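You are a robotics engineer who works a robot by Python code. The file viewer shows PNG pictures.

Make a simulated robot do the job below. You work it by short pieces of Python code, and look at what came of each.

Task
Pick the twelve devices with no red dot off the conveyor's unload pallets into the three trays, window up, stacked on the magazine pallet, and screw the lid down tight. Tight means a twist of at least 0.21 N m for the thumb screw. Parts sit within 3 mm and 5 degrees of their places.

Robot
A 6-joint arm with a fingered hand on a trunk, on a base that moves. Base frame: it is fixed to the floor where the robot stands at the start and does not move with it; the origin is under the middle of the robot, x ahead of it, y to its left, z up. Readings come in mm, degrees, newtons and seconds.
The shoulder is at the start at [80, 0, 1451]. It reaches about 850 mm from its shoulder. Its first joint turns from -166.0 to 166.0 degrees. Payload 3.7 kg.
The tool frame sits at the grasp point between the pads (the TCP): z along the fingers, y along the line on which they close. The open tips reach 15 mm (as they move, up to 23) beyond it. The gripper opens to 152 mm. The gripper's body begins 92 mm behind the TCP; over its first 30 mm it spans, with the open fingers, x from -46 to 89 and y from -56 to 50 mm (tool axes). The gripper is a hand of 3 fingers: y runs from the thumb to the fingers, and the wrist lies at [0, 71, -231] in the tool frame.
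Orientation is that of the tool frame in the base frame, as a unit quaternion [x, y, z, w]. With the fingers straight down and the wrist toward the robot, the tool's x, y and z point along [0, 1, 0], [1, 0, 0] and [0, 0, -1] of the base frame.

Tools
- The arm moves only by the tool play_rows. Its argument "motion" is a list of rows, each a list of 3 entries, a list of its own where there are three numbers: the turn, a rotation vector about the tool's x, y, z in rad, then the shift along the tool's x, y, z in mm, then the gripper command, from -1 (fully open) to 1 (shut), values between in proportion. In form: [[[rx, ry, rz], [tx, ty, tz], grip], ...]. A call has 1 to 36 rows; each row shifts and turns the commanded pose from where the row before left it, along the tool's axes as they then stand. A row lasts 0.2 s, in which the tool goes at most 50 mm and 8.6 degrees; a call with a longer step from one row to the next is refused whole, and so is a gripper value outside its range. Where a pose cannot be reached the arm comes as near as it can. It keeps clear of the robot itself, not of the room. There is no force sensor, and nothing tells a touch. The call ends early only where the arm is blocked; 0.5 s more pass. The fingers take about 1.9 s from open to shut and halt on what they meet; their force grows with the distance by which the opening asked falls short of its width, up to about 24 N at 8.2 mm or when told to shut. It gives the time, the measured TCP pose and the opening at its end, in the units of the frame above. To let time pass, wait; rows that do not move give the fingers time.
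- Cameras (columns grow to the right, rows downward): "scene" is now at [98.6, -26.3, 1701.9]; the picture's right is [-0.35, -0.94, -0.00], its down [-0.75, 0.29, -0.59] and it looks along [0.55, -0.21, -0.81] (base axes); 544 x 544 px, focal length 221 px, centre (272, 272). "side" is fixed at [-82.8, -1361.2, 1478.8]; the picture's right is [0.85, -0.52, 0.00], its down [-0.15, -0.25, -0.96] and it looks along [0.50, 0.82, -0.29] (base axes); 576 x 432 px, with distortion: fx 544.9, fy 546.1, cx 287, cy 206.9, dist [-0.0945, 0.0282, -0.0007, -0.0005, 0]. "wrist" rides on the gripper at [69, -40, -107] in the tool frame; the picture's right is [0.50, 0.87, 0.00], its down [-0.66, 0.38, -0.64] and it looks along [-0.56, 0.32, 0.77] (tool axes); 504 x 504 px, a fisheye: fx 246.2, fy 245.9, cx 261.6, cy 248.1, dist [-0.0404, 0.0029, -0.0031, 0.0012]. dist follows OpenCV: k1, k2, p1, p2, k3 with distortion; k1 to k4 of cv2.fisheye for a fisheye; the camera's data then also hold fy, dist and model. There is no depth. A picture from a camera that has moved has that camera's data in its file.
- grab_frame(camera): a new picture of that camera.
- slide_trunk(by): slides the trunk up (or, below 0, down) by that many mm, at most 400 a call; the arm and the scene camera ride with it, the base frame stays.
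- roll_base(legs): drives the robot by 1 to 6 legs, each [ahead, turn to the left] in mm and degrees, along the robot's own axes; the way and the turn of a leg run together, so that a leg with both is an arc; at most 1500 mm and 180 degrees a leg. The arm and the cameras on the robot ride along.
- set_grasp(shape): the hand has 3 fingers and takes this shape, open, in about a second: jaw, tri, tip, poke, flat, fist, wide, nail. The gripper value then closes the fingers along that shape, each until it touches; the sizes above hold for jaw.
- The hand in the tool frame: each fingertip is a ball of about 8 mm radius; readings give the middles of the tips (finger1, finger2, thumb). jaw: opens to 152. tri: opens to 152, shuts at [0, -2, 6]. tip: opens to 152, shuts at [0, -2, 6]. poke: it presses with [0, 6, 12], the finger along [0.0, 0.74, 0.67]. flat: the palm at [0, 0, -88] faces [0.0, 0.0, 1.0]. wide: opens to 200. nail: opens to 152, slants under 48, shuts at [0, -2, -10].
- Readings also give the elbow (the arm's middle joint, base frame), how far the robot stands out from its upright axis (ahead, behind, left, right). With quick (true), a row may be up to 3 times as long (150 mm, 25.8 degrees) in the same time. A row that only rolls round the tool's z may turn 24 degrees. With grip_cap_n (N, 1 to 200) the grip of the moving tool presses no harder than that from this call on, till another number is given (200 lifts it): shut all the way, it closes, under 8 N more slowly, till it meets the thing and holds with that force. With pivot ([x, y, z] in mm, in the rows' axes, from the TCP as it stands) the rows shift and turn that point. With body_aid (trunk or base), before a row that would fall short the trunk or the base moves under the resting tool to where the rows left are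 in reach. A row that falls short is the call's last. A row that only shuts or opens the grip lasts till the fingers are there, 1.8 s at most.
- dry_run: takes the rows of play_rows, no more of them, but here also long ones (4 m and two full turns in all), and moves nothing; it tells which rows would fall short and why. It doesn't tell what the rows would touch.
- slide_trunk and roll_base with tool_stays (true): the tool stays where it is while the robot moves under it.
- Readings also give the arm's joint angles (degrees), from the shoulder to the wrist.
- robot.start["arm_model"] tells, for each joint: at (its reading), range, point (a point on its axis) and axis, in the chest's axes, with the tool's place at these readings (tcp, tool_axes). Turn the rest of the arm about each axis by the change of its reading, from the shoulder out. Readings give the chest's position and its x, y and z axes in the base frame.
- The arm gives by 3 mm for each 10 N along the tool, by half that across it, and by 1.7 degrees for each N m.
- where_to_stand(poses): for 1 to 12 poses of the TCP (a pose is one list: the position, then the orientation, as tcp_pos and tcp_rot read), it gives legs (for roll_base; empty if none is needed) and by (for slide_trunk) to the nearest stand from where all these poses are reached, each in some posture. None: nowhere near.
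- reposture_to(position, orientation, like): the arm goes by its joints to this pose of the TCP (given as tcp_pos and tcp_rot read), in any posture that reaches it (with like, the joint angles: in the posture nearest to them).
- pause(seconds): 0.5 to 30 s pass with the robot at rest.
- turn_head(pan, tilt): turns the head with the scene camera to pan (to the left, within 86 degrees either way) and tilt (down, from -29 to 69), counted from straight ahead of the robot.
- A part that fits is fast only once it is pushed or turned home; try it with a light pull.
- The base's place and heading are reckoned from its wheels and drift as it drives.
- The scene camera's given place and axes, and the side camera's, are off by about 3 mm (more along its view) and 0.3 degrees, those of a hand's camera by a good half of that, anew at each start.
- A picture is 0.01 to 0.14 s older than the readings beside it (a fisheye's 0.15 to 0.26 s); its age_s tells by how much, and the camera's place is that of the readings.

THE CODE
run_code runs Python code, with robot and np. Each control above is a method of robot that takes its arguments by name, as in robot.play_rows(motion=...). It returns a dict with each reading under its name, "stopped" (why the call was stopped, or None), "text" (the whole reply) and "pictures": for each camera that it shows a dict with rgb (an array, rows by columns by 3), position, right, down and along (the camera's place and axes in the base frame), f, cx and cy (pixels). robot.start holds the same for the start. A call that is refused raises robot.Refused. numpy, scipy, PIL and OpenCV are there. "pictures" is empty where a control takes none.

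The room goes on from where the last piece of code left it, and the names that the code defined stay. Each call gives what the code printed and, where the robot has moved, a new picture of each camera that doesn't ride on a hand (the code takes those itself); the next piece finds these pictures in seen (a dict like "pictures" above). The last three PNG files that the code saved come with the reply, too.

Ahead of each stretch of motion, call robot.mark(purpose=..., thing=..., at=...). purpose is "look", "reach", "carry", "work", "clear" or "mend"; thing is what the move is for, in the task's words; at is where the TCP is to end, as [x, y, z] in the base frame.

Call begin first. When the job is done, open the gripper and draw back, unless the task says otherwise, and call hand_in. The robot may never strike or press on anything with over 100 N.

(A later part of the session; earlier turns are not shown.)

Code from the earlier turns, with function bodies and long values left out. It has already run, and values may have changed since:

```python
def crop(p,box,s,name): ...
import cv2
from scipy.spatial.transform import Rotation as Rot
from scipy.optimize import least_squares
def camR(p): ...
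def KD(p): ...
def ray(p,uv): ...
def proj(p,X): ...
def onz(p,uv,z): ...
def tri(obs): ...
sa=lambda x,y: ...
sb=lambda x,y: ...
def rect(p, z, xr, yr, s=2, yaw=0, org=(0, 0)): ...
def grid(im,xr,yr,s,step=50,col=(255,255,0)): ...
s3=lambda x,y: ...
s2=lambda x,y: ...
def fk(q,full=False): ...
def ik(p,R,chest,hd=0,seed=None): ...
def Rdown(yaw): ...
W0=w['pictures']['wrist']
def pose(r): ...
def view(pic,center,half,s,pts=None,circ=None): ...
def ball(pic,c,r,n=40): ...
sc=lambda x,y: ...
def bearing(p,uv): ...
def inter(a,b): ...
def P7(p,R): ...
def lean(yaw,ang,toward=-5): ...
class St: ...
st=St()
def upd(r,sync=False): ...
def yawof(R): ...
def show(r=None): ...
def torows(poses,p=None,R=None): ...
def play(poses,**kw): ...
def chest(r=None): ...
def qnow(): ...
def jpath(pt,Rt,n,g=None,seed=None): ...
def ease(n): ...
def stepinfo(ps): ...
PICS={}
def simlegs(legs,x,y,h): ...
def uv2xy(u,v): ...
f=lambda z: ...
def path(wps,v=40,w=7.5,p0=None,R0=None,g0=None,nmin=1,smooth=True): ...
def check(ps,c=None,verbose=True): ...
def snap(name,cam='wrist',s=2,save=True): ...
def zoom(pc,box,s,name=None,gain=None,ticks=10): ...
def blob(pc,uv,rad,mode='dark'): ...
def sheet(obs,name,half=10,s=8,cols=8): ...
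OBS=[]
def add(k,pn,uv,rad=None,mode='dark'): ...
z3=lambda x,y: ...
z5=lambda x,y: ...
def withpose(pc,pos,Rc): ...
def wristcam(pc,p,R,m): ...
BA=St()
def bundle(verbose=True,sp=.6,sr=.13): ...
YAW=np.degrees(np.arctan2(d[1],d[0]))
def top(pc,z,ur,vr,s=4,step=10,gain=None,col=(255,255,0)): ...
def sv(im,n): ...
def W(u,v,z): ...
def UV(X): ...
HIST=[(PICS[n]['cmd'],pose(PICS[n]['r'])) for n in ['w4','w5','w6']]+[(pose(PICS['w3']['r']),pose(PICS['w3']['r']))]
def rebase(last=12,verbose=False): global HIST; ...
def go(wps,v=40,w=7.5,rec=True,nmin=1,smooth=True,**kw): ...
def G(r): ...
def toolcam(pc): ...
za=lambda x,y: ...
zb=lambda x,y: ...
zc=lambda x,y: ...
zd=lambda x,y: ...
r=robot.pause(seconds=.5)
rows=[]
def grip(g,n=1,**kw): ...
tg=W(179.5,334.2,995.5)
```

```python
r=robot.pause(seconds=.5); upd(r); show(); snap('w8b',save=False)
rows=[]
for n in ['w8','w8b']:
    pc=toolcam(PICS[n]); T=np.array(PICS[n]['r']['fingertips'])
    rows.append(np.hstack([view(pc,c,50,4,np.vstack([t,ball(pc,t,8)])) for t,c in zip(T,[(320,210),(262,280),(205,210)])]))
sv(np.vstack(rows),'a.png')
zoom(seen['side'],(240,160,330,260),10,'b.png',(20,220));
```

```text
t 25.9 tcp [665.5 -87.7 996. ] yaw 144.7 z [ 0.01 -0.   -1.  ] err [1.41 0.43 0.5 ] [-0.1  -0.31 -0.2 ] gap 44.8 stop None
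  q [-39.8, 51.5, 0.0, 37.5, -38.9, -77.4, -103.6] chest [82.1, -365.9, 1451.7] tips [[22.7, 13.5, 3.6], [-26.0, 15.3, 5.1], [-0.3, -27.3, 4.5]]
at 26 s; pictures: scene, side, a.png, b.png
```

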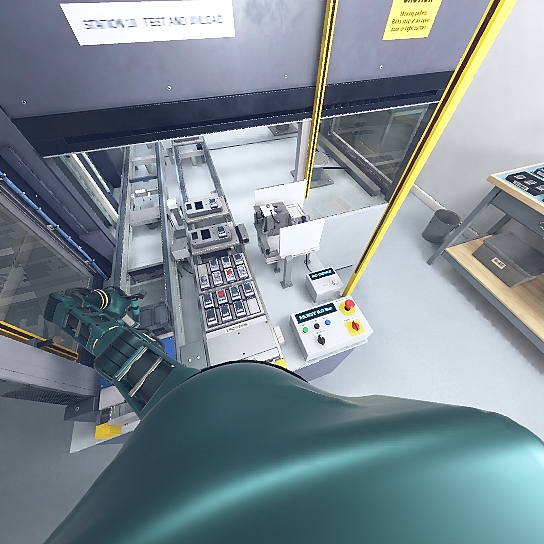

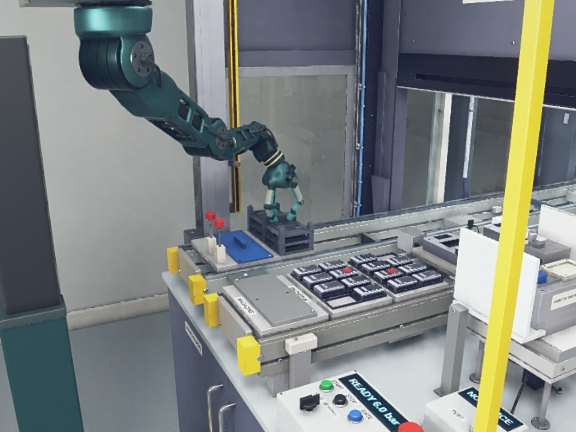

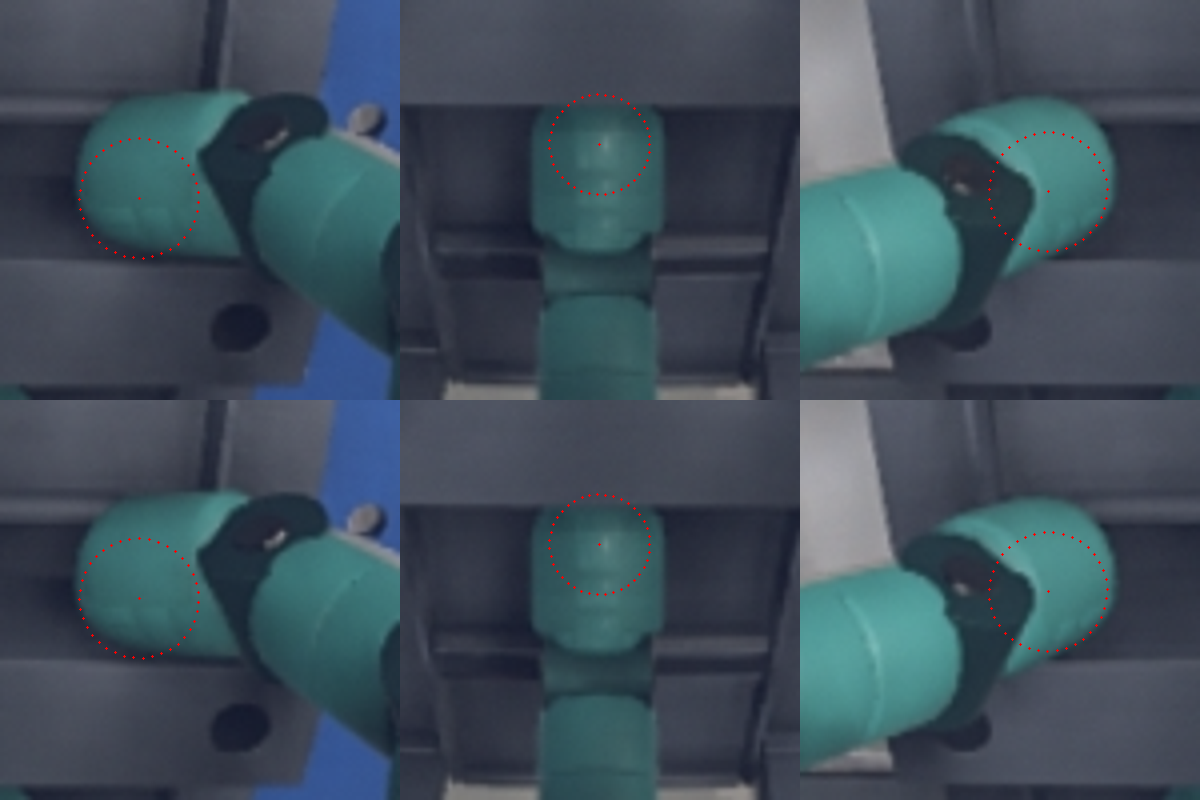

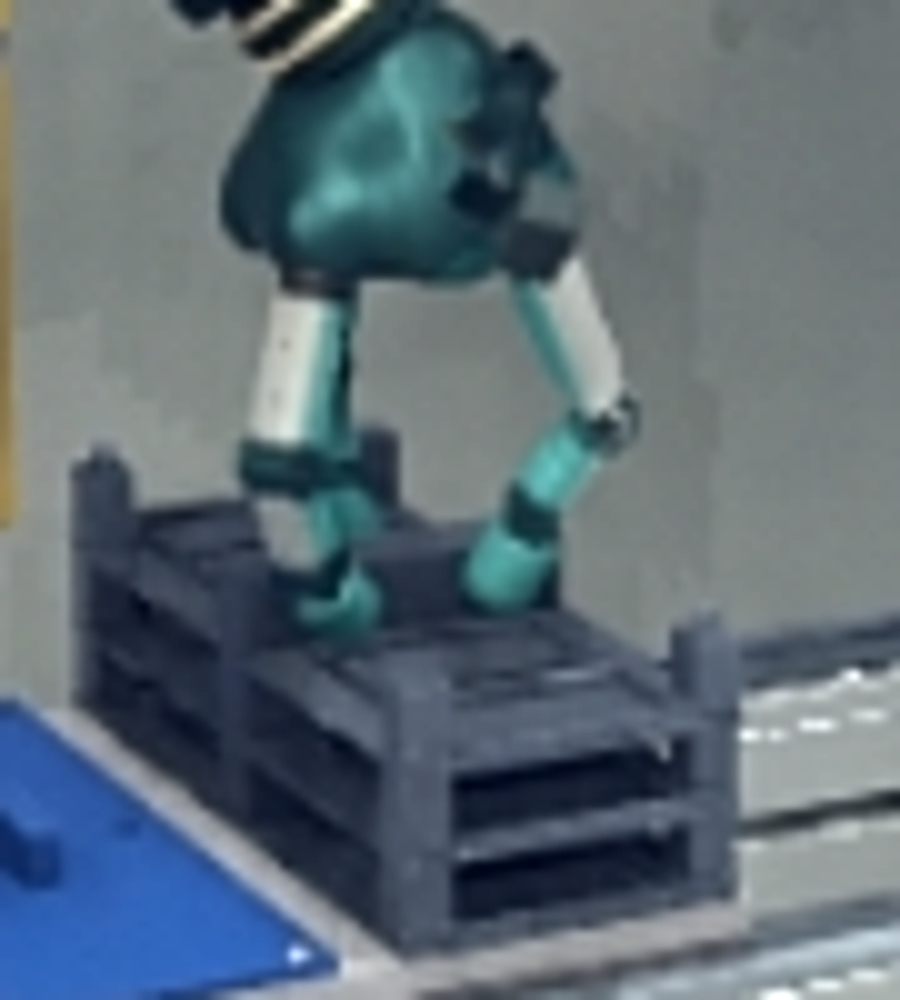

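```python
from scipy.ndimage import map_coordinates
def tealmap(pc):
    im=pc['rgb'].astype(float); return (im[...,1]-im[...,0])/(im[...,1]+im[...,0]+10)
def outline(pc,c,angs,r0=8,r1=40):
    t=tealmap(pc); out=[]
    for a in np.radians(angs):
        rr=np.arange(r0,r1,.1); v=map_coordinates(t,[c[1]+rr*np.sin(a),c[0]+rr*np.cos(a)],order=1)
        i=np.argmax(v<.14)
        if i>0: out.append([c[0]+rr[i]*np.cos(a),c[1]+rr[i]*np.sin(a)])
    return np.array(out)
pc=PICS['w7b']
O=[outline(pc,(324,197),np.arange(75,300,8)),outline(pc,(262,276),np.arange(160,385,8)),outline(pc,(199,195),np.arange(-140,85,8))]
DIRS=[np.array([np.cos(np.radians(a)),np.sin(np.radians(a)),0]) for a in (30,150,270)]
def sil(x,cam,d):
    rc,zc_,sl,a,b,c=x  # radial, tangential, axial half sizes
    ax=np.cos(sl)*np.array([0,0,1.])-np.sin(sl)*d; t=np.cross([0,0,1.],d); n=np.cross(t,ax); C=rc*d+[0,0,zc_]
    th,ph=np.meshgrid(np.linspace(0,np.pi/2,20),np.linspace(0,2*np.pi,72)); th=th.ravel();ph=ph.ravel()
    Pn=C+np.outer(a*np.sin(th)*np.cos(ph),n)+np.outer(b*np.sin(th)*np.sin(ph),t)+np.outer(c*np.cos(th),ax)
    ring=Pn[th>1.57]; return proj(cam,np.vstack([Pn,ring-6*ax,ring-12*ax]))
from scipy.spatial import ConvexHull
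def sd(x,cam,d,pts):
    h=ConvexHull(sil(x,cam,d)); return (pts@h.equations[:,:2].T+h.equations[:,2]).max(1)
def f(x):
    cam=wristcam(pc,np.zeros(3),np.eye(3),np.r_[x[6:9],BA.m[3:]])
    return np.r_[np.concatenate([sd(x[:6],cam,d,o) for d,o in zip(DIRS,O)])/.4,x[6:9]/1.7]
r=least_squares(f,[37,5,.6,10,10,10,0,0,0],loss='soft_l1'); x=r.x; print(x,np.degrees(x[2]),np.sqrt(np.diag(np.linalg.inv(r.jac.T@r.jac))),np.abs(r.fun).mean())
cam=wristcam(pc,np.zeros(3),np.eye(3),np.r_[x[6:9],BA.m[3:]])
im=zoom(pc,(160,165,365,315),6)
for d,o in zip(DIRS,O):
    S=sil(x[:6],cam,d); h=ConvexHull(S); cv2.polylines(im,[((S[h.vertices]+.5-[160,165])*6).astype(np.int32)],True,(255,0,0),1)
    for u in o: cv2.circle(im,tuple(((u+.5-[160,165])*6).astype(int).tolist()),2,(255,255,0),-1)
sv(im,'a.png')
zoom(PICS['w8b'],(130,10,400,280),4,'b.png',(20,170));
```

```text
[36.88  5.61  1.48 10.06 11.11 10.38 -1.05  0.11 -0.61] 85.055041749659 [1.04 3.1  0.04 0.46 0.27 0.51 1.48 0.85 1.86] 2.1440794899837448
at 26 s; pictures: a.png, b.png
```

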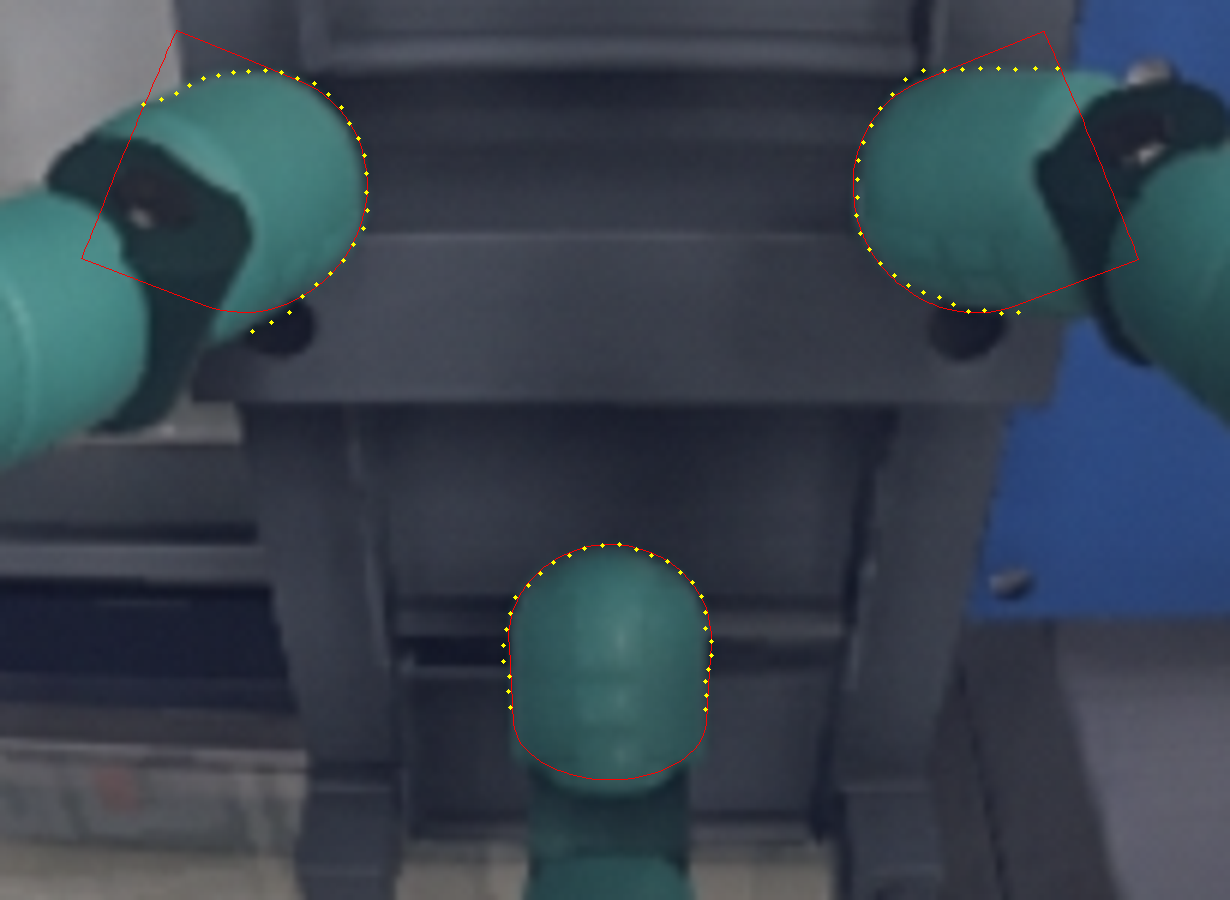

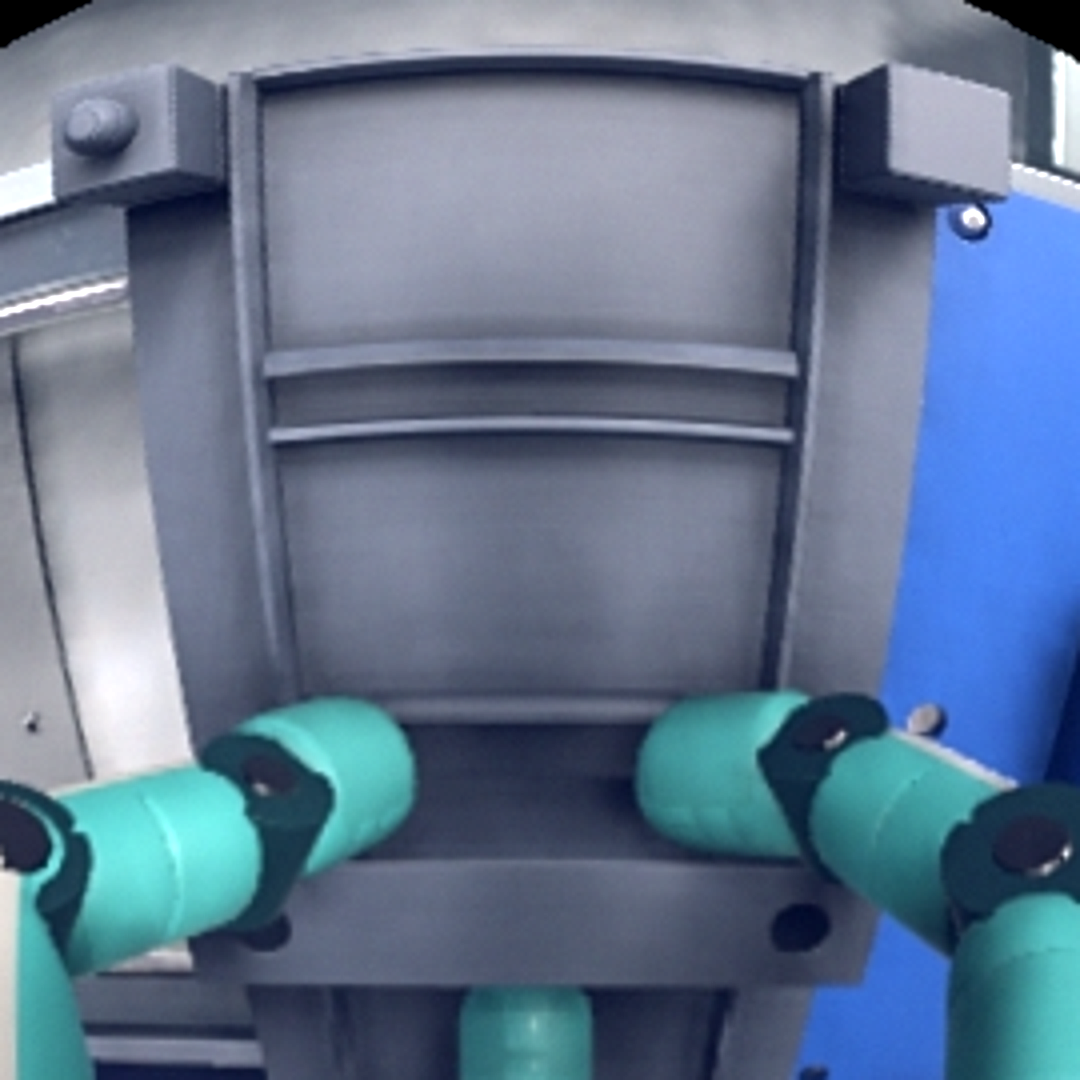

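```python
def sil(x,cam,d):
    rc,zc_,sl,a,b,c=x
    ax=np.cos(sl)*np.array([0,0,1.])-np.sin(sl)*d; t=np.cross([0,0,1.],d); n=np.cross(t,ax); C=rc*d+[0,0,zc_]
    th,ph=np.meshgrid(np.linspace(0,np.pi/2,20),np.linspace(0,2*np.pi,72)); th=th.ravel();ph=ph.ravel()
    Pn=C+np.outer(a*np.sin(th)*np.cos(ph),n)+np.outer(b*np.sin(th)*np.sin(ph),t)+np.outer(c*np.cos(th),ax)
    ring=Pn[th>1.57]; return proj(cam,np.vstack([Pn,ring-8*ax,ring-16*ax,ring-22*ax]))
def pars(x): return [np.r_[x[0],x[1],x[2],x[3:6]],np.r_[x[0],x[1],x[2],x[3:6]],np.r_[x[9:12],x[3:6]]]
def f(x):
    cam=wristcam(pc,np.zeros(3),np.eye(3),np.r_[x[6:9],BA.m[3:]])
    return np.r_[np.concatenate([sd(xx,cam,d,o) for xx,d,o in zip(pars(x),DIRS,O)])/.4,x[6:9]/1.7,(x[9]-x[0])/1.,(x[10]-x[1])/1.]
r=least_squares(f,[37,5,.6,10,10,10,0,0,0,37,5,.4],loss='soft_l1',bounds=([25,-5,0,5,5,5,-5,-5,-5,25,-5,-.3],[45,12,1,14,14,14,5,5,5,45,12,1])); x=r.x; print(x,np.degrees(x[[2,11]]),np.sqrt(np.diag(np.linalg.inv(r.jac.T@r.jac))),np.abs(r.fun).mean())
cam=wristcam(pc,np.zeros(3),np.eye(3),np.r_[x[6:9],BA.m[3:]])
im=zoom(pc,(160,165,365,315),6)
for xx,d,o in zip(pars(x),DIRS,O):
    S=sil(xx,cam,d); h=ConvexHull(S); cv2.polylines(im,[((S[h.vertices]+.5-[160,165])*6).astype(np.int32)],True,(255,0,0),1)
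    for u in o: cv2.circle(im,tuple(((u+.5-[160,165])*6).astype(int).tolist()),2,(255,255,0),-1)
sv(im,'a.png')
ze=lambda x,y:(130+x/4-.375,10+y/4-.375)
for k,a in [('pNRa',(888,63)),('pNRb',(1010,92)),('pNRc',(1007,199)),('pNRd',(889,169)),('pFRa',(53,100)),('pFRb',(172,65)),('pFRc',(179,173)),('pFRd',(54,205)),('pinFR',(87,127)),('barNL',(864,984)),('barFL',(196,987)),('TN',(801,927)),('rimA',(266,367)),('rimB',(797,365)),('rimC',(271,437)),('rimD',(794,436)),('LFR',(970,220))]:
    add(k,'w8b',ze(*a))
add('LN','w8b',s2(857,395),6,'nb');add('LNR','w8b',s2(913,190),6,'nb');add('LFL','w8b',s2(667,557))
add('LF','w8b',ze(926,719))
bundle()
for k in BA.X: print(k,UV(BA.X[k]))
p,R=BA.cam['w8b']['tool']; print(UV(p),UV(np.array(PICS['w8b']['r']['fingertips'])@R.T+p))
```

```text
[37.35  8.85  0.76 10.76 11.09  9.38 -0.14 -0.23  0.   37.11  8.83  0.37] [43.34 21.33] [0.85 3.05 0.03 0.25 0.25 0.51 1.49 0.85 1.7  0.81 3.05 0.02] 0.6762783472996956
mount [-0.09 -0.29 -0.21  0.04 -0.01 -0.03] sd [1.56 1.62 1.58 0.16 0.13 0.11]
D6 [-17.52  -9.59  -0.69   0.09   0.02  -0.3 ] rms 0.19 []
S6 [-1.81  0.   -0.11 -0.    0.2   0.03] rms 0.07 []
w3 [-0.13  0.13  0.03 -0.08  0.02  0.06] rms 0.24 [('LF', [-0.6, -0.1])]
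w4 [ 0.37  0.32  0.32  0.13 -0.02 -0.22] rms 0.17 []
w5 [-0.23 -0.89 -0.17 -0.02  0.02  0.17] rms 0.24 [('LFR', [-0.2, -0.8])]
w6 [-0.08  0.08 -0.51 -0.04  0.02 -0.02] rms 0.28 [('LFR', [0.6, 0.6]), ('pNRb', [0.8, 0.3]), ('pNRd', [-0.8, -0.1]), ('pinFR', [0.6, -0.3])]
w7 [ 0.78 -0.55  0.57  0.12  0.06  0.01] rms 0.31 [('pNRd', [0.5, -0.6]), ('pFRa', [0.0, 0.8]), ('rimA', [-0.4, -0.7])]
w8b [-0.56  0.87 -0.19 -0.09 -0.12 -0.  ] rms 0.36 [('pFRa', [0.3, -0.6]), ('TN', [-0.1, 0.7]), ('LFR', [0.1, -0.8]), ('LNR', [-0.7, -0.9])]
B1 [ 478.05 -254.38  906.57] [1.67 1.63 1.89]
B2 [ 480.29 -225.25  906.26] [1.67 1.62 1.89]
HF [ 492.93 -408.48  928.61] [1.7  1.61 1.81]
HN [ 417.   -401.64  928.29] [1.66 1.56 1.85]
LF [581.62 -74.01 924.66] [1.73 1.67 2.01]
LFL [597.44  33.31 924.26] [1.8  2.3  2.42]
LFR [ 576.42 -181.93  924.34] [1.72 1.6  1.91]
LN [505.44 -66.52 924.2 ] [1.7  1.64 2.  ]
LNR [ 489.31 -173.72  924.7 ] [1.67 1.56 1.91]
R1 [ 673.17 -397.3   938.19] [1.97 1.73 1.89]
R2 [ 762.83 -460.61  938.54] [2.66 2.09 2.42]
S1hole [ 447.52 -147.34  965.54] [1.79 1.54 1.97]
TF [702.63 -86.01 998.76] [1.81 1.82 2.03]
TN [626.75 -78.54 997.92] [1.73 2.03 2.34]
barFL [ 714.61  -77.97 1000.97] [1.97 2.21 2.46]
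barNL [616.43 -68.33 999.43] [1.75 2.04 2.26]
pFRa [ 705.2  -201.29  997.85] [1.82 1.66 1.98]
pFRb [ 691.24 -200.22  997.67] [1.77 1.64 1.92]
pFRc [ 691.7  -185.65  998.76] [1.77 1.64 1.93]
pFRd [ 706.28 -186.98  998.75] [1.81 1.65 1.96]
pNRa [ 618.21 -192.83 1000.48] [1.7  1.58 1.89]
pNRb [ 604.04 -192.22  999.46] [1.71 1.57 1.91]
pNRc [ 605.64 -178.07 1000.28] [1.7  1.57 1.89]
pNRd [ 619.23 -179.21 1000.02] [1.7  1.58 1.93]
pinFR [ 699.09 -193.9  1004.35] [1.79 1.65 1.92]
rimA [ 690.28 -159.26  980.69] [1.79 1.66 2.13]
rimB [ 625.16 -153.55  979.32] [1.71 1.61 2.06]
rimC [ 691.01 -149.92  980.85] [1.79 1.67 2.14]
rimD [ 626.82 -144.59  983.31] [1.71 1.62 2.06]
B1 [  9.09 151.96 906.57]
B2 [  8.71 181.18 906.26]
HF [ 37.71  -0.19 928.61]
HN [-38.53  -0.17 928.29]
LF [ 96.1  340.88 924.66]
LFL [102.25 449.19 924.26]
LFR [100.58 232.93 924.34]
LN [ 19.55 341.52 924.2 ]
LNR [ 13.09 233.31 924.7 ]
R1 [216.22  27.08 938.19]
R2 [311.19 -27.95 938.54]
S1hole [-30.89 255.85 965.54]
TF [217.7  339.76 998.76]
TN [141.45 340.41 997.92]
barFL [ 228.91  348.84 1000.97]
barNL [130.26 349.65 999.43]
pFRa [230.57 225.18 997.85]
pFRb [216.57 224.99 997.67]
pFRc [215.74 239.54 998.76]
pFRd [230.37 239.52 998.75]
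pNRa [ 143.18  225.81 1000.48]
pNRb [129.01 225.15 999.46]
pNRc [ 129.34  239.39 1000.28]
pNRd [ 142.98  239.47 1000.02]
pinFR [ 223.83  231.98 1004.35]
rimA [211.96 265.7  980.69]
rimB [146.58 265.56 979.32]
rimC [211.84 275.07 980.85]
rimD [147.44 274.63 983.31]
[180.23 335.57 995.81] [[157.18 322.73 992.06]
 [180.13 365.72 990.63]
 [204.01 322.09 991.53]]
at 26 s; pictures: a.png
```

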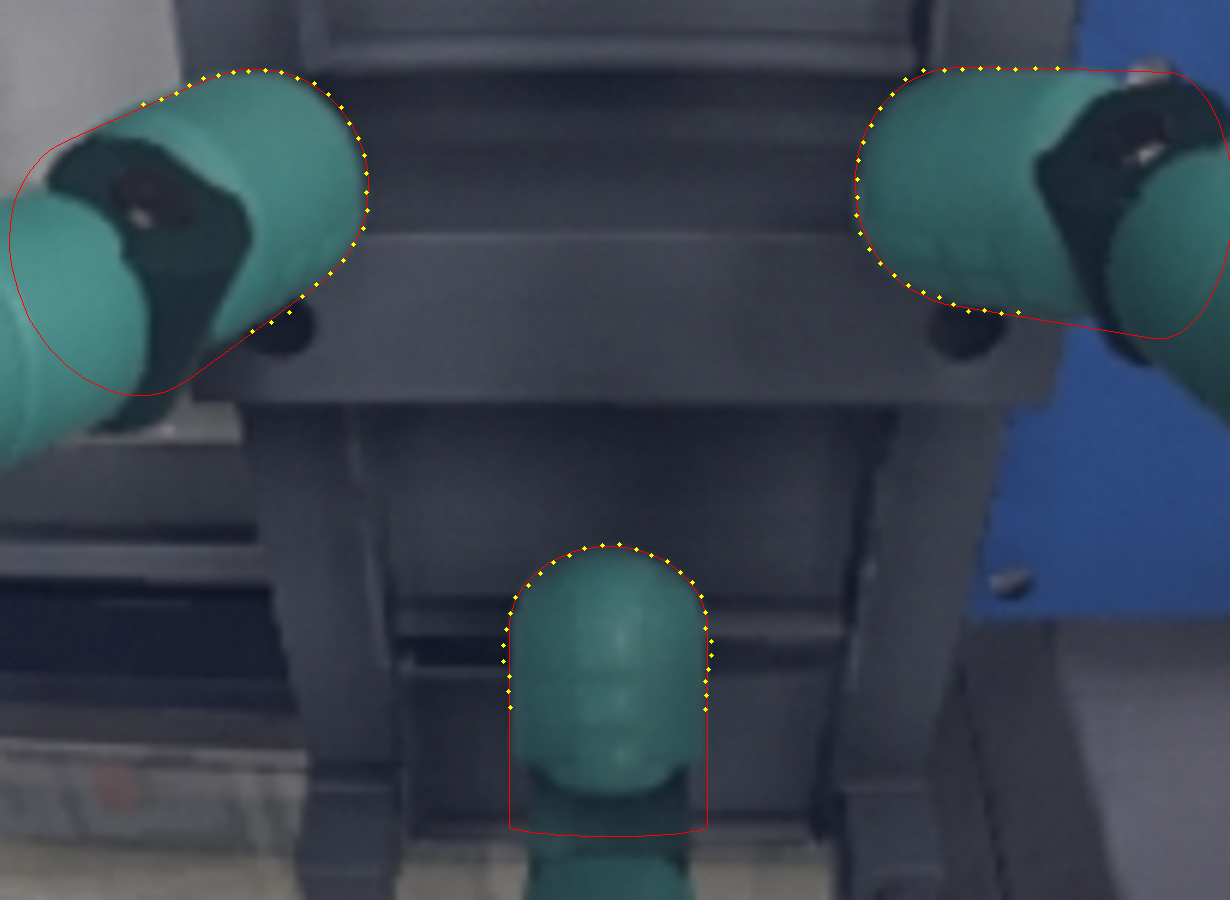

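```python
tg=W(179.5,333.5,999.5)
robot.mark(purpose='mend',thing='top tray',at=tg.tolist())
play([(st.p,st.R,G(32)),(st.p,st.R,G(32)),(tg,st.R,G(32)),(tg,st.R,G(32))]); show()
grip(G(21.5),3); snap('w9');
```

```text
t 27.2 tcp [665.5 -90.6 999. ] yaw 144.7 z [ 0.01 -0.   -1.  ] err [ 1.48 -1.77 -0.5 ] [-0.25 -0.26 -0.2 ] gap 48.0 stop None
  q [-39.7, 51.3, 0.0, 38.8, -38.8, -78.2, -104.4] chest [82.2, -366.4, 1451.7] tips [[28.8, 17.4, 7.3], [-28.0, 16.3, 5.4], [-0.2, -32.0, 5.3]]
t 28.7 tcp [665.8 -90.6 998.8] yaw 144.7 z [ 0.01 -0.   -1.  ] err [ 1.78 -1.77 -0.7 ] [-0.2  -0.36 -0.2 ] gap 31.7 stop None
  q [-39.7, 51.2, 0.0, 39.0, -38.8, -78.2, -104.4] chest [82.4, -366.4, 1451.7] tips [[14.4, 8.2, 3.6], [-21.8, 12.6, 5.0], [-0.3, -17.2, 3.0]]
at 29 s; pictures: scene, side, w9.png
```

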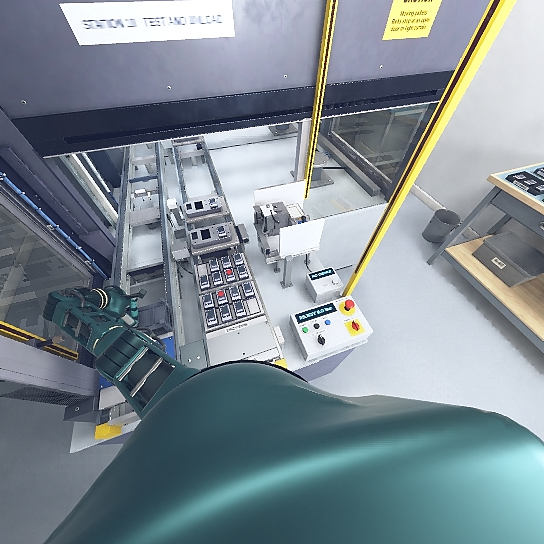

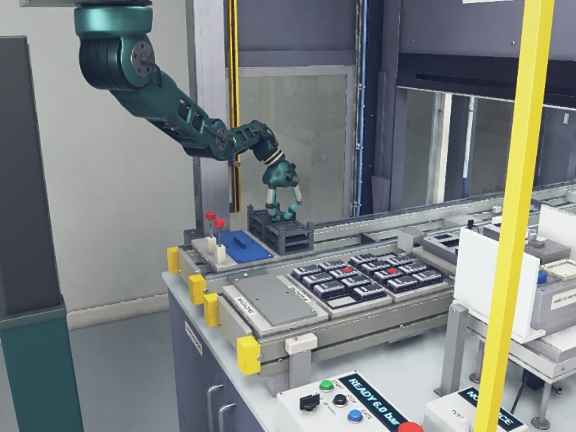

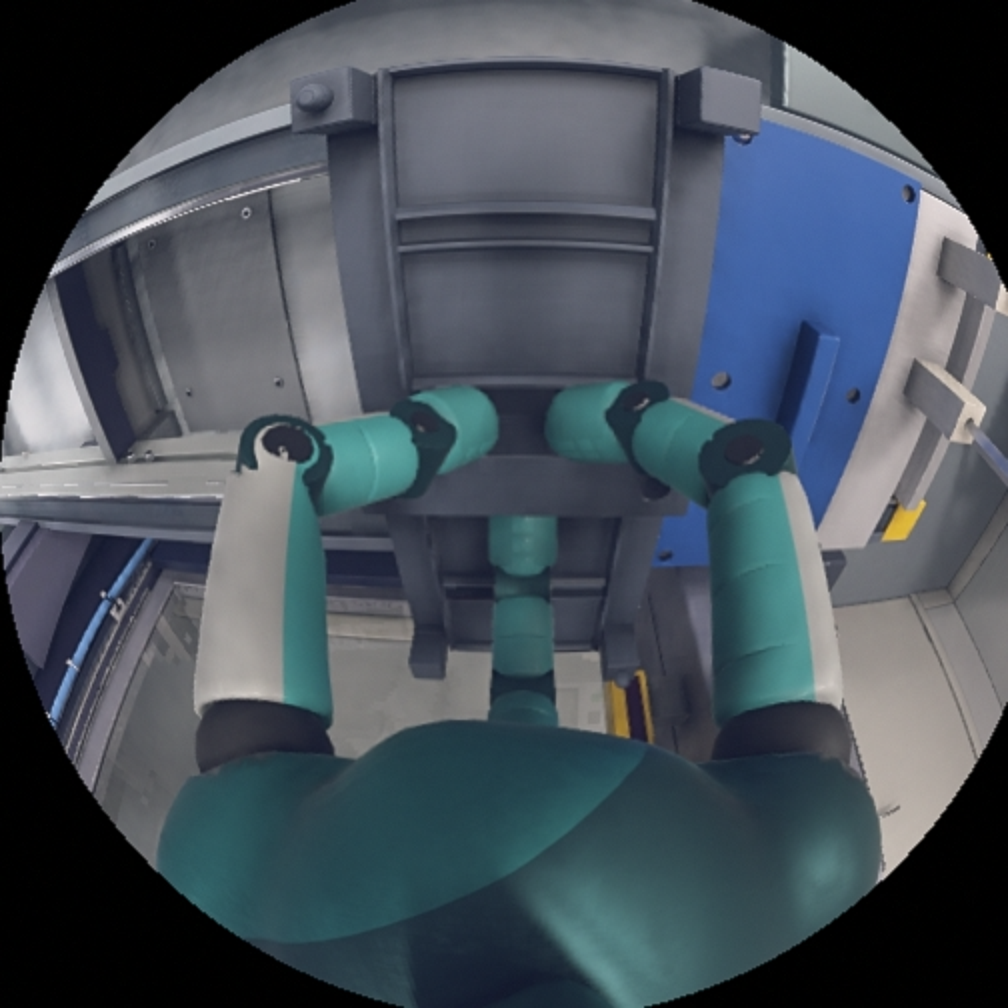

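```python
tg=W(179.5,333.0,1016)
robot.mark(purpose='carry',thing='first tray',at=W(0,-8,955).tolist())
go([(tg,None,None)],v=6); snap('w10');
zoom(PICS['w10'],(130,10,400,350),4,'a.png',(20,170));
sv(np.vstack([top(BA.cam['w4'],928.4,(-65,90),(-130,130),4),top(BA.cam['w5'],928.4,(-65,90),(-130,130),4)]),'b.png')
```

```text
rows 4 maxerr 0.0 qmin [ -40.   50.    0.   40.  -38.  -82. -108.] qmax [ -40.   51.    0.   44.  -38.  -79. -105.] lowest elbow [ 393. -204. 1261.]
t 30.0 tcp [ 663.9  -90.3 1015.8] yaw 144.7 z [ 0.01 -0.   -1.  ] err [-0.08 -0.98 -0.2 ] [-0.25 -0.26 -0.2 ] gap 30.7 stop None
  q [-39.8, 50.6, 0.0, 43.8, -38.4, -81.6, -107.2] chest [82.6, -366.2, 1451.7] tips [[13.8, 8.5, 3.2], [-21.8, 12.6, 5.0], [-0.3, -17.2, 3.0]]
at 30 s; pictures: scene, side, w10.png, a.png, b.png
```

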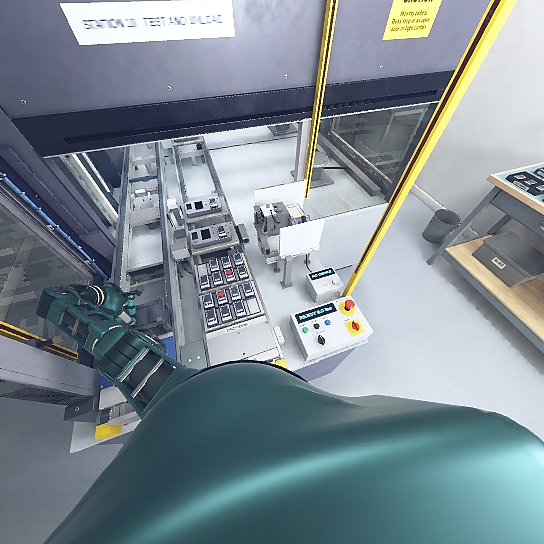

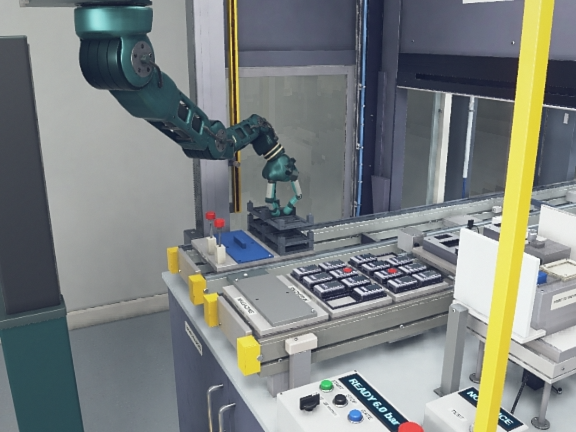

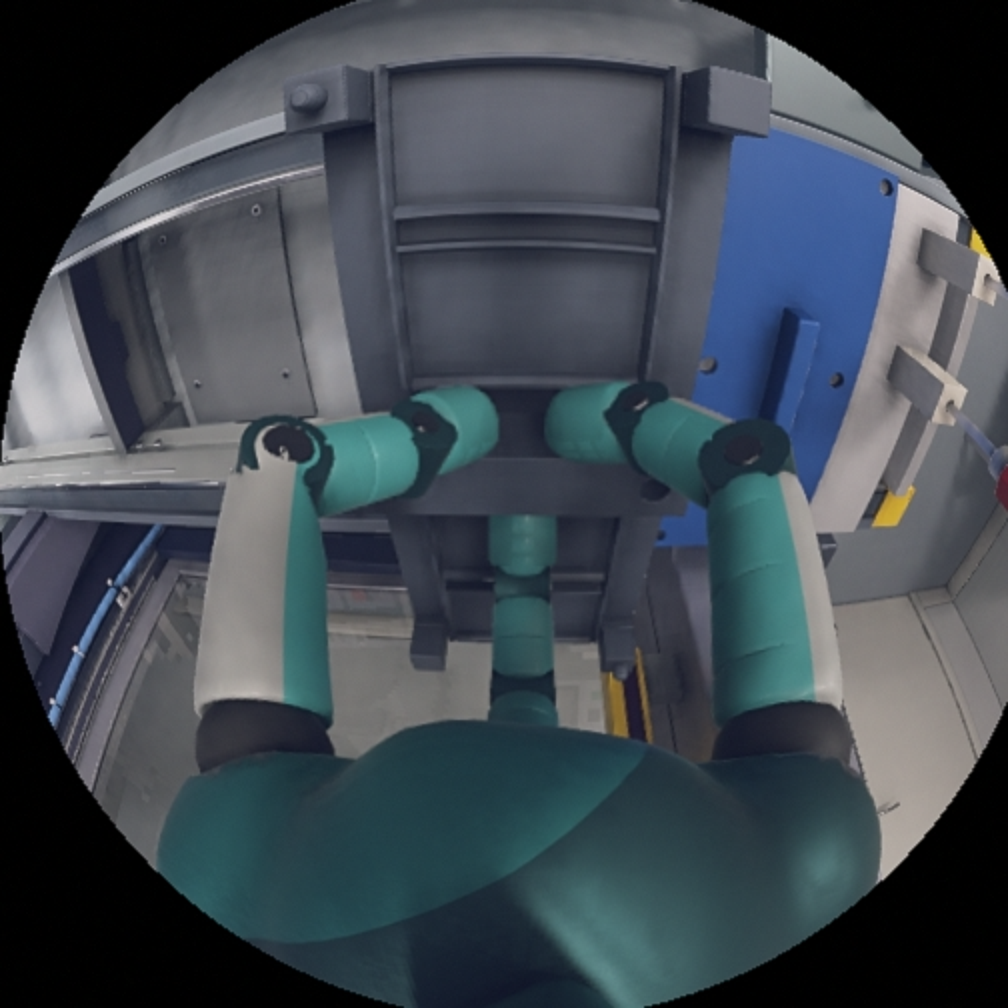

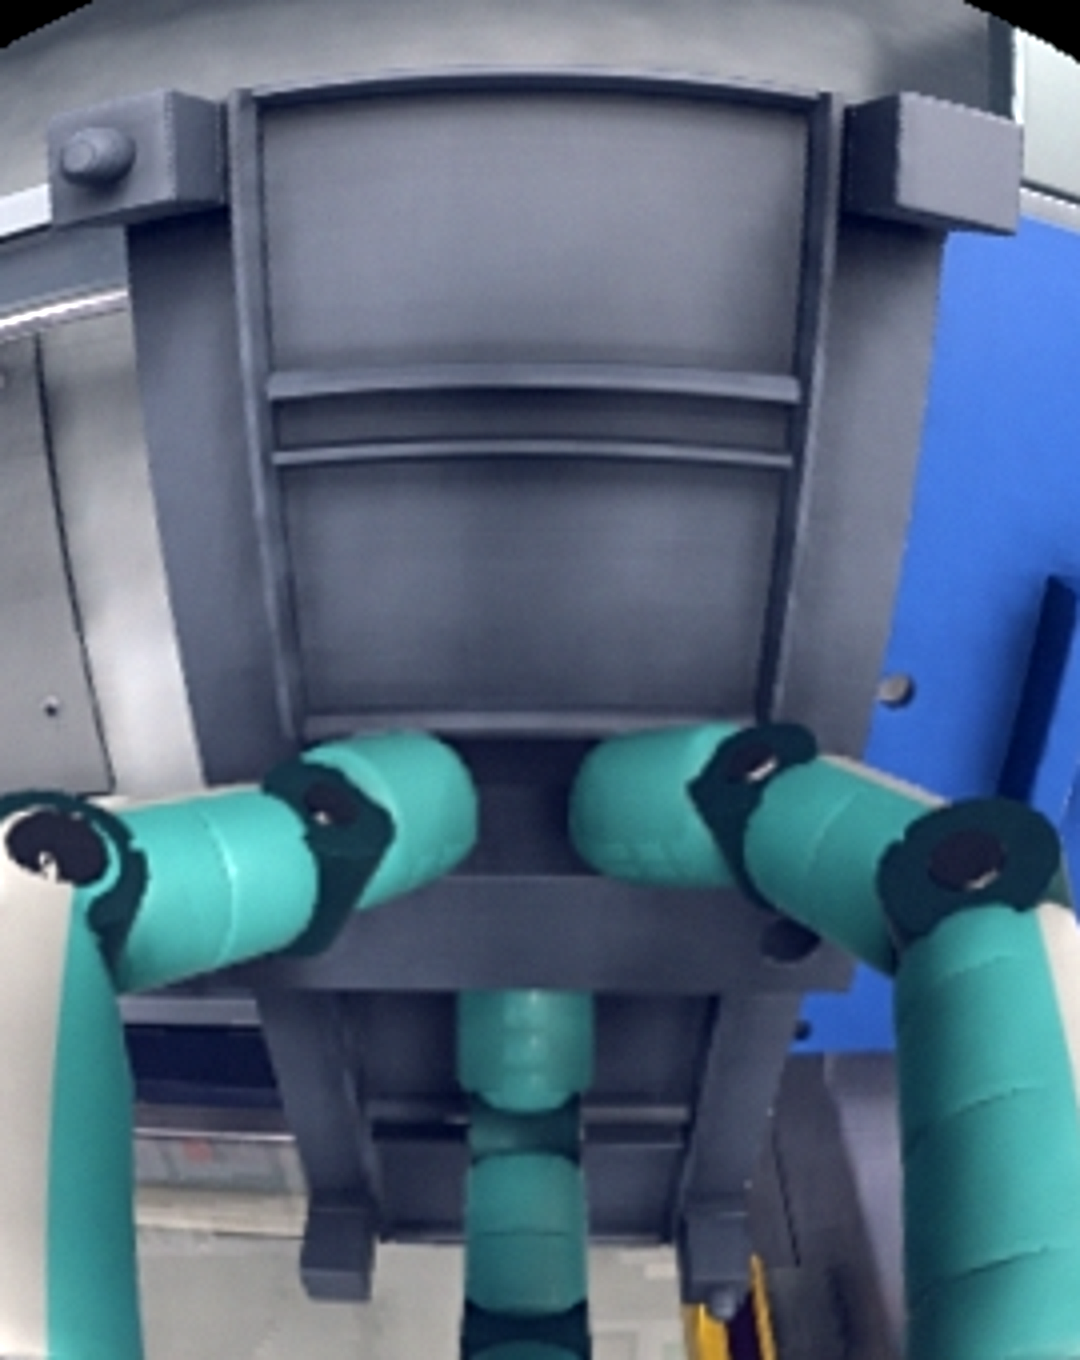

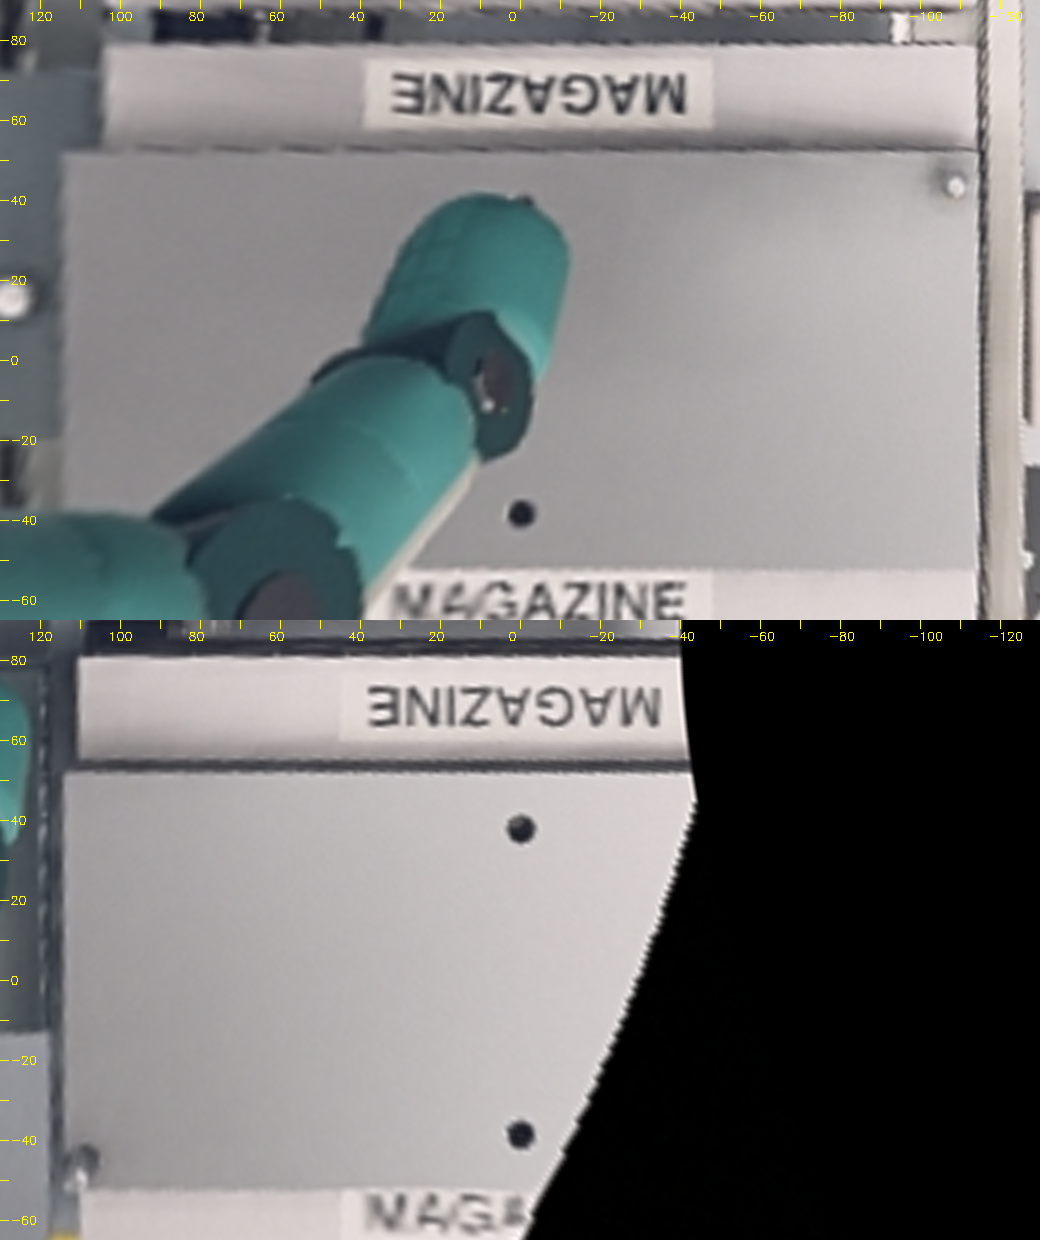

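```python
TM={'pNRa':(-36.7,-115.4,0),'pNRb':(-50.7,-115.4,0),'pNRc':(-50.7,-101,0),'pNRd':(-36.7,-101,0),'pFRa':(50.7,-115.4,0),'pFRb':(36.7,-115.4,0),'pFRc':(36.7,-101,0),'pFRd':(50.7,-101,0),
    'barNL':(-50.7,10,0),'barFL':(50.7,10,0),'barNR':(-50.7,-10,0),'TN':(-38.1,0,0),'TF':(38.1,0,0),'pFLa':(50.7,115.4,0),'pFLb':(36.7,115.4,0),'pFLc':(36.7,101,0),'pFLd':(50.7,101,0)}
def Rst(): return Rot.from_euler('z',YAW,degrees=True).as_matrix()
def fitpose(cam,model,obs,p0,R0,sig=None):
    M=np.array([model[k] for k in obs],float); U=np.array(list(obs.values()))
    def f(x):
        e=(proj(cam,M@(Rot.from_rotvec(np.radians(x[3:])).as_matrix()@R0).T+p0+x[:3])-U).ravel()/.3
        return e if sig is None else np.r_[e,x/np.array(sig)]
    r=least_squares(f,np.zeros(6),loss='soft_l1',f_scale=2); x=r.x
    print('fit rms px %.2f'%(.3*np.sqrt((r.fun[:2*len(M)]**2).mean())),'sd',np.sqrt(np.diag(np.linalg.inv(r.jac.T@r.jac))))
    return p0+x[:3],Rot.from_rotvec(np.radians(x[3:])).as_matrix()@R0
def desc(p,R): return 'uvz %s rot(u,v,z) %s'%(UV(p),np.degrees(Rot.from_matrix(Rst().T@R).as_rotvec()))
o={k:ze(*v) for k,v in dict(pNRa=(901,92),pNRb=(1022,125),pNRc=(1016,234),pNRd=(897,201),pFRa=(49,122),pFRb=(171,91),pFRc=(177,201),pFRd=(50,225),barNL=(851,991),TN=(790,939),pFLa=(308,1301),pFLb=(368,1299),pFLc=(371,1267),pFLd=(302,1268)).items()}
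def camat(pc,pr=None):
    p,R=pr or (st.p,st.R); return wristcam(pc,p,R,BA.m)
cam=camat(PICS['w10']); tp,tR=fitpose(cam,TM,o,W(180,341,1015),Rst()); print(desc(tp,tR), UV(st.p))
hold=(st.R.T@(tp-st.p),st.R.T@tR)
for n in ['w6','w7','w8b']:
    o={k:uv for k,pn,uv in OBS if pn==n and k in TM}; print(n,desc(*fitpose(BA.cam[n],TM,o,W(180,341,998),Rst())))
def wire(cam,segs,box,s,gain=None,col=(255,255,0)):
    im=zoom(cam,box,s,gain=gain).copy()
    for a,b in segs:
        X=np.linspace(a,b,12); u=(proj(cam,X)+.5-box[:2])*s-.5; cv2.polylines(im,[(u*16).astype(np.int32)],False,col,1,cv2.LINE_AA,4)
    return im
def rectsegs(u0,u1,v0,v1,z,p,R):
    c=np.array([[u0,v0,z],[u1,v0,z],[u1,v1,z],[u0,v1,z]],float)@R.T+p; return [(c[i],c[(i+1)%4]) for i in range(4)]
def traysegs(p,R,fl=-22):
    S=rectsegs(-50.7,50.7,-10,10,0,p,R)
    for a in(1,-1):
        for b in(1,-1): S+=rectsegs(a*36.7,a*50.7,b*101,b*115.4,0,p,R)
        for vc in(44,96): S+=rectsegs(-32,32,a*vc-18,a*vc+18,fl,p,R)
    return S+rectsegs(-50.7,50.7,-115.4,115.4,fl,p,R)
sv(wire(cam,traysegs(tp,tR),(130,10,400,350),4,(20,170)),'a.png')
```

```text
fit rms px 0.84 sd [0.1  0.08 0.12 0.09 0.21 0.05]
uvz [ 179.16  341.66 1015.23] rot(u,v,z) [-2.93  0.66 -0.3 ] [ 179.5  333.  1016. ]
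fit rms px 0.48 sd [0.15 0.12 0.26 0.18 0.32 0.1 ]
w6 uvz [179.84 340.79 998.23] rot(u,v,z) [ 0.02 -0.38 -0.26]
fit rms px 0.42 sd [0.12 0.08 0.22 0.16 0.25 0.06]
w7 uvz [179.7  340.55 998.05] rot(u,v,z) [-0.4   0.06 -0.12]
fit rms px 0.67 sd [0.14 0.08 0.25 0.15 0.25 0.06]
w8b uvz [179.22 340.59 998.27] rot(u,v,z) [-0.38 -0.32  0.08]
at 30 s; pictures: a.png
```

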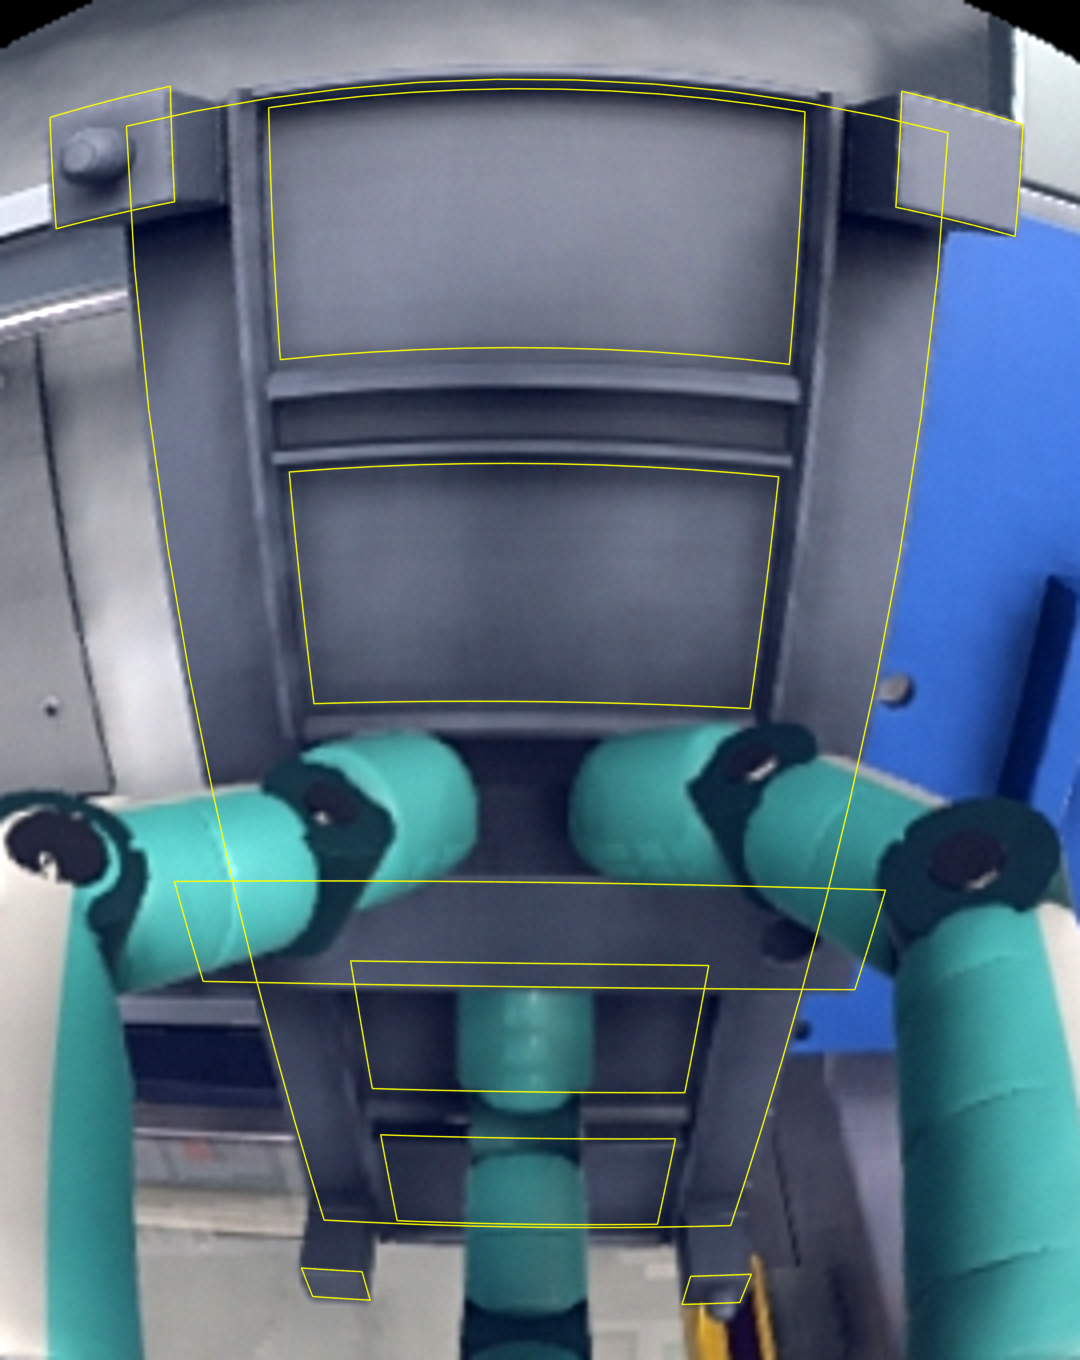

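```python
def toolfor(p,R,hold): Rt=R@hold[1].T; return p-Rt@hold[0],Rt
pt,Rt=toolfor(W(0,0,967),Rst(),hold); print(UV(pt))
robot.mark(purpose='carry',thing='first tray',at=(pt-[0,0,12]).tolist())
go([(W(172,220,1024),Rt,None),(W(70,45,1000),Rt,None),(pt+[0,0,10],Rt,None),(pt,Rt,None)],v=[35,40,30,8]); snap('w11');
```

```text
[  0.38  -8.69 967.33]
rows 14 maxerr 0.0 qmin [ -38.   -9.    0.   51.  -37.  -92. -151.] qmax [  -0.   47.    0.  128.  -17.  -82. -111.] lowest elbow [ 166. -371. 1109.]
t 33.3 tcp [ 455.3 -413.3  967.5] yaw 144.8 z [ 0.02  0.05 -1.  ] err [0.31 0.31 0.17] [-0.22 -0.41 -0.41] gap 31.0 stop None
  q [-0.9, -8.9, 0.0, 126.5, -18.2, -82.2, -149.7] chest [81.7, -367.5, 1450.0] tips [[13.8, 8.5, 3.2], [-21.8, 12.6, 5.0], [-0.3, -17.2, 3.0]]
at 33 s; pictures: scene, side, w11.png
```

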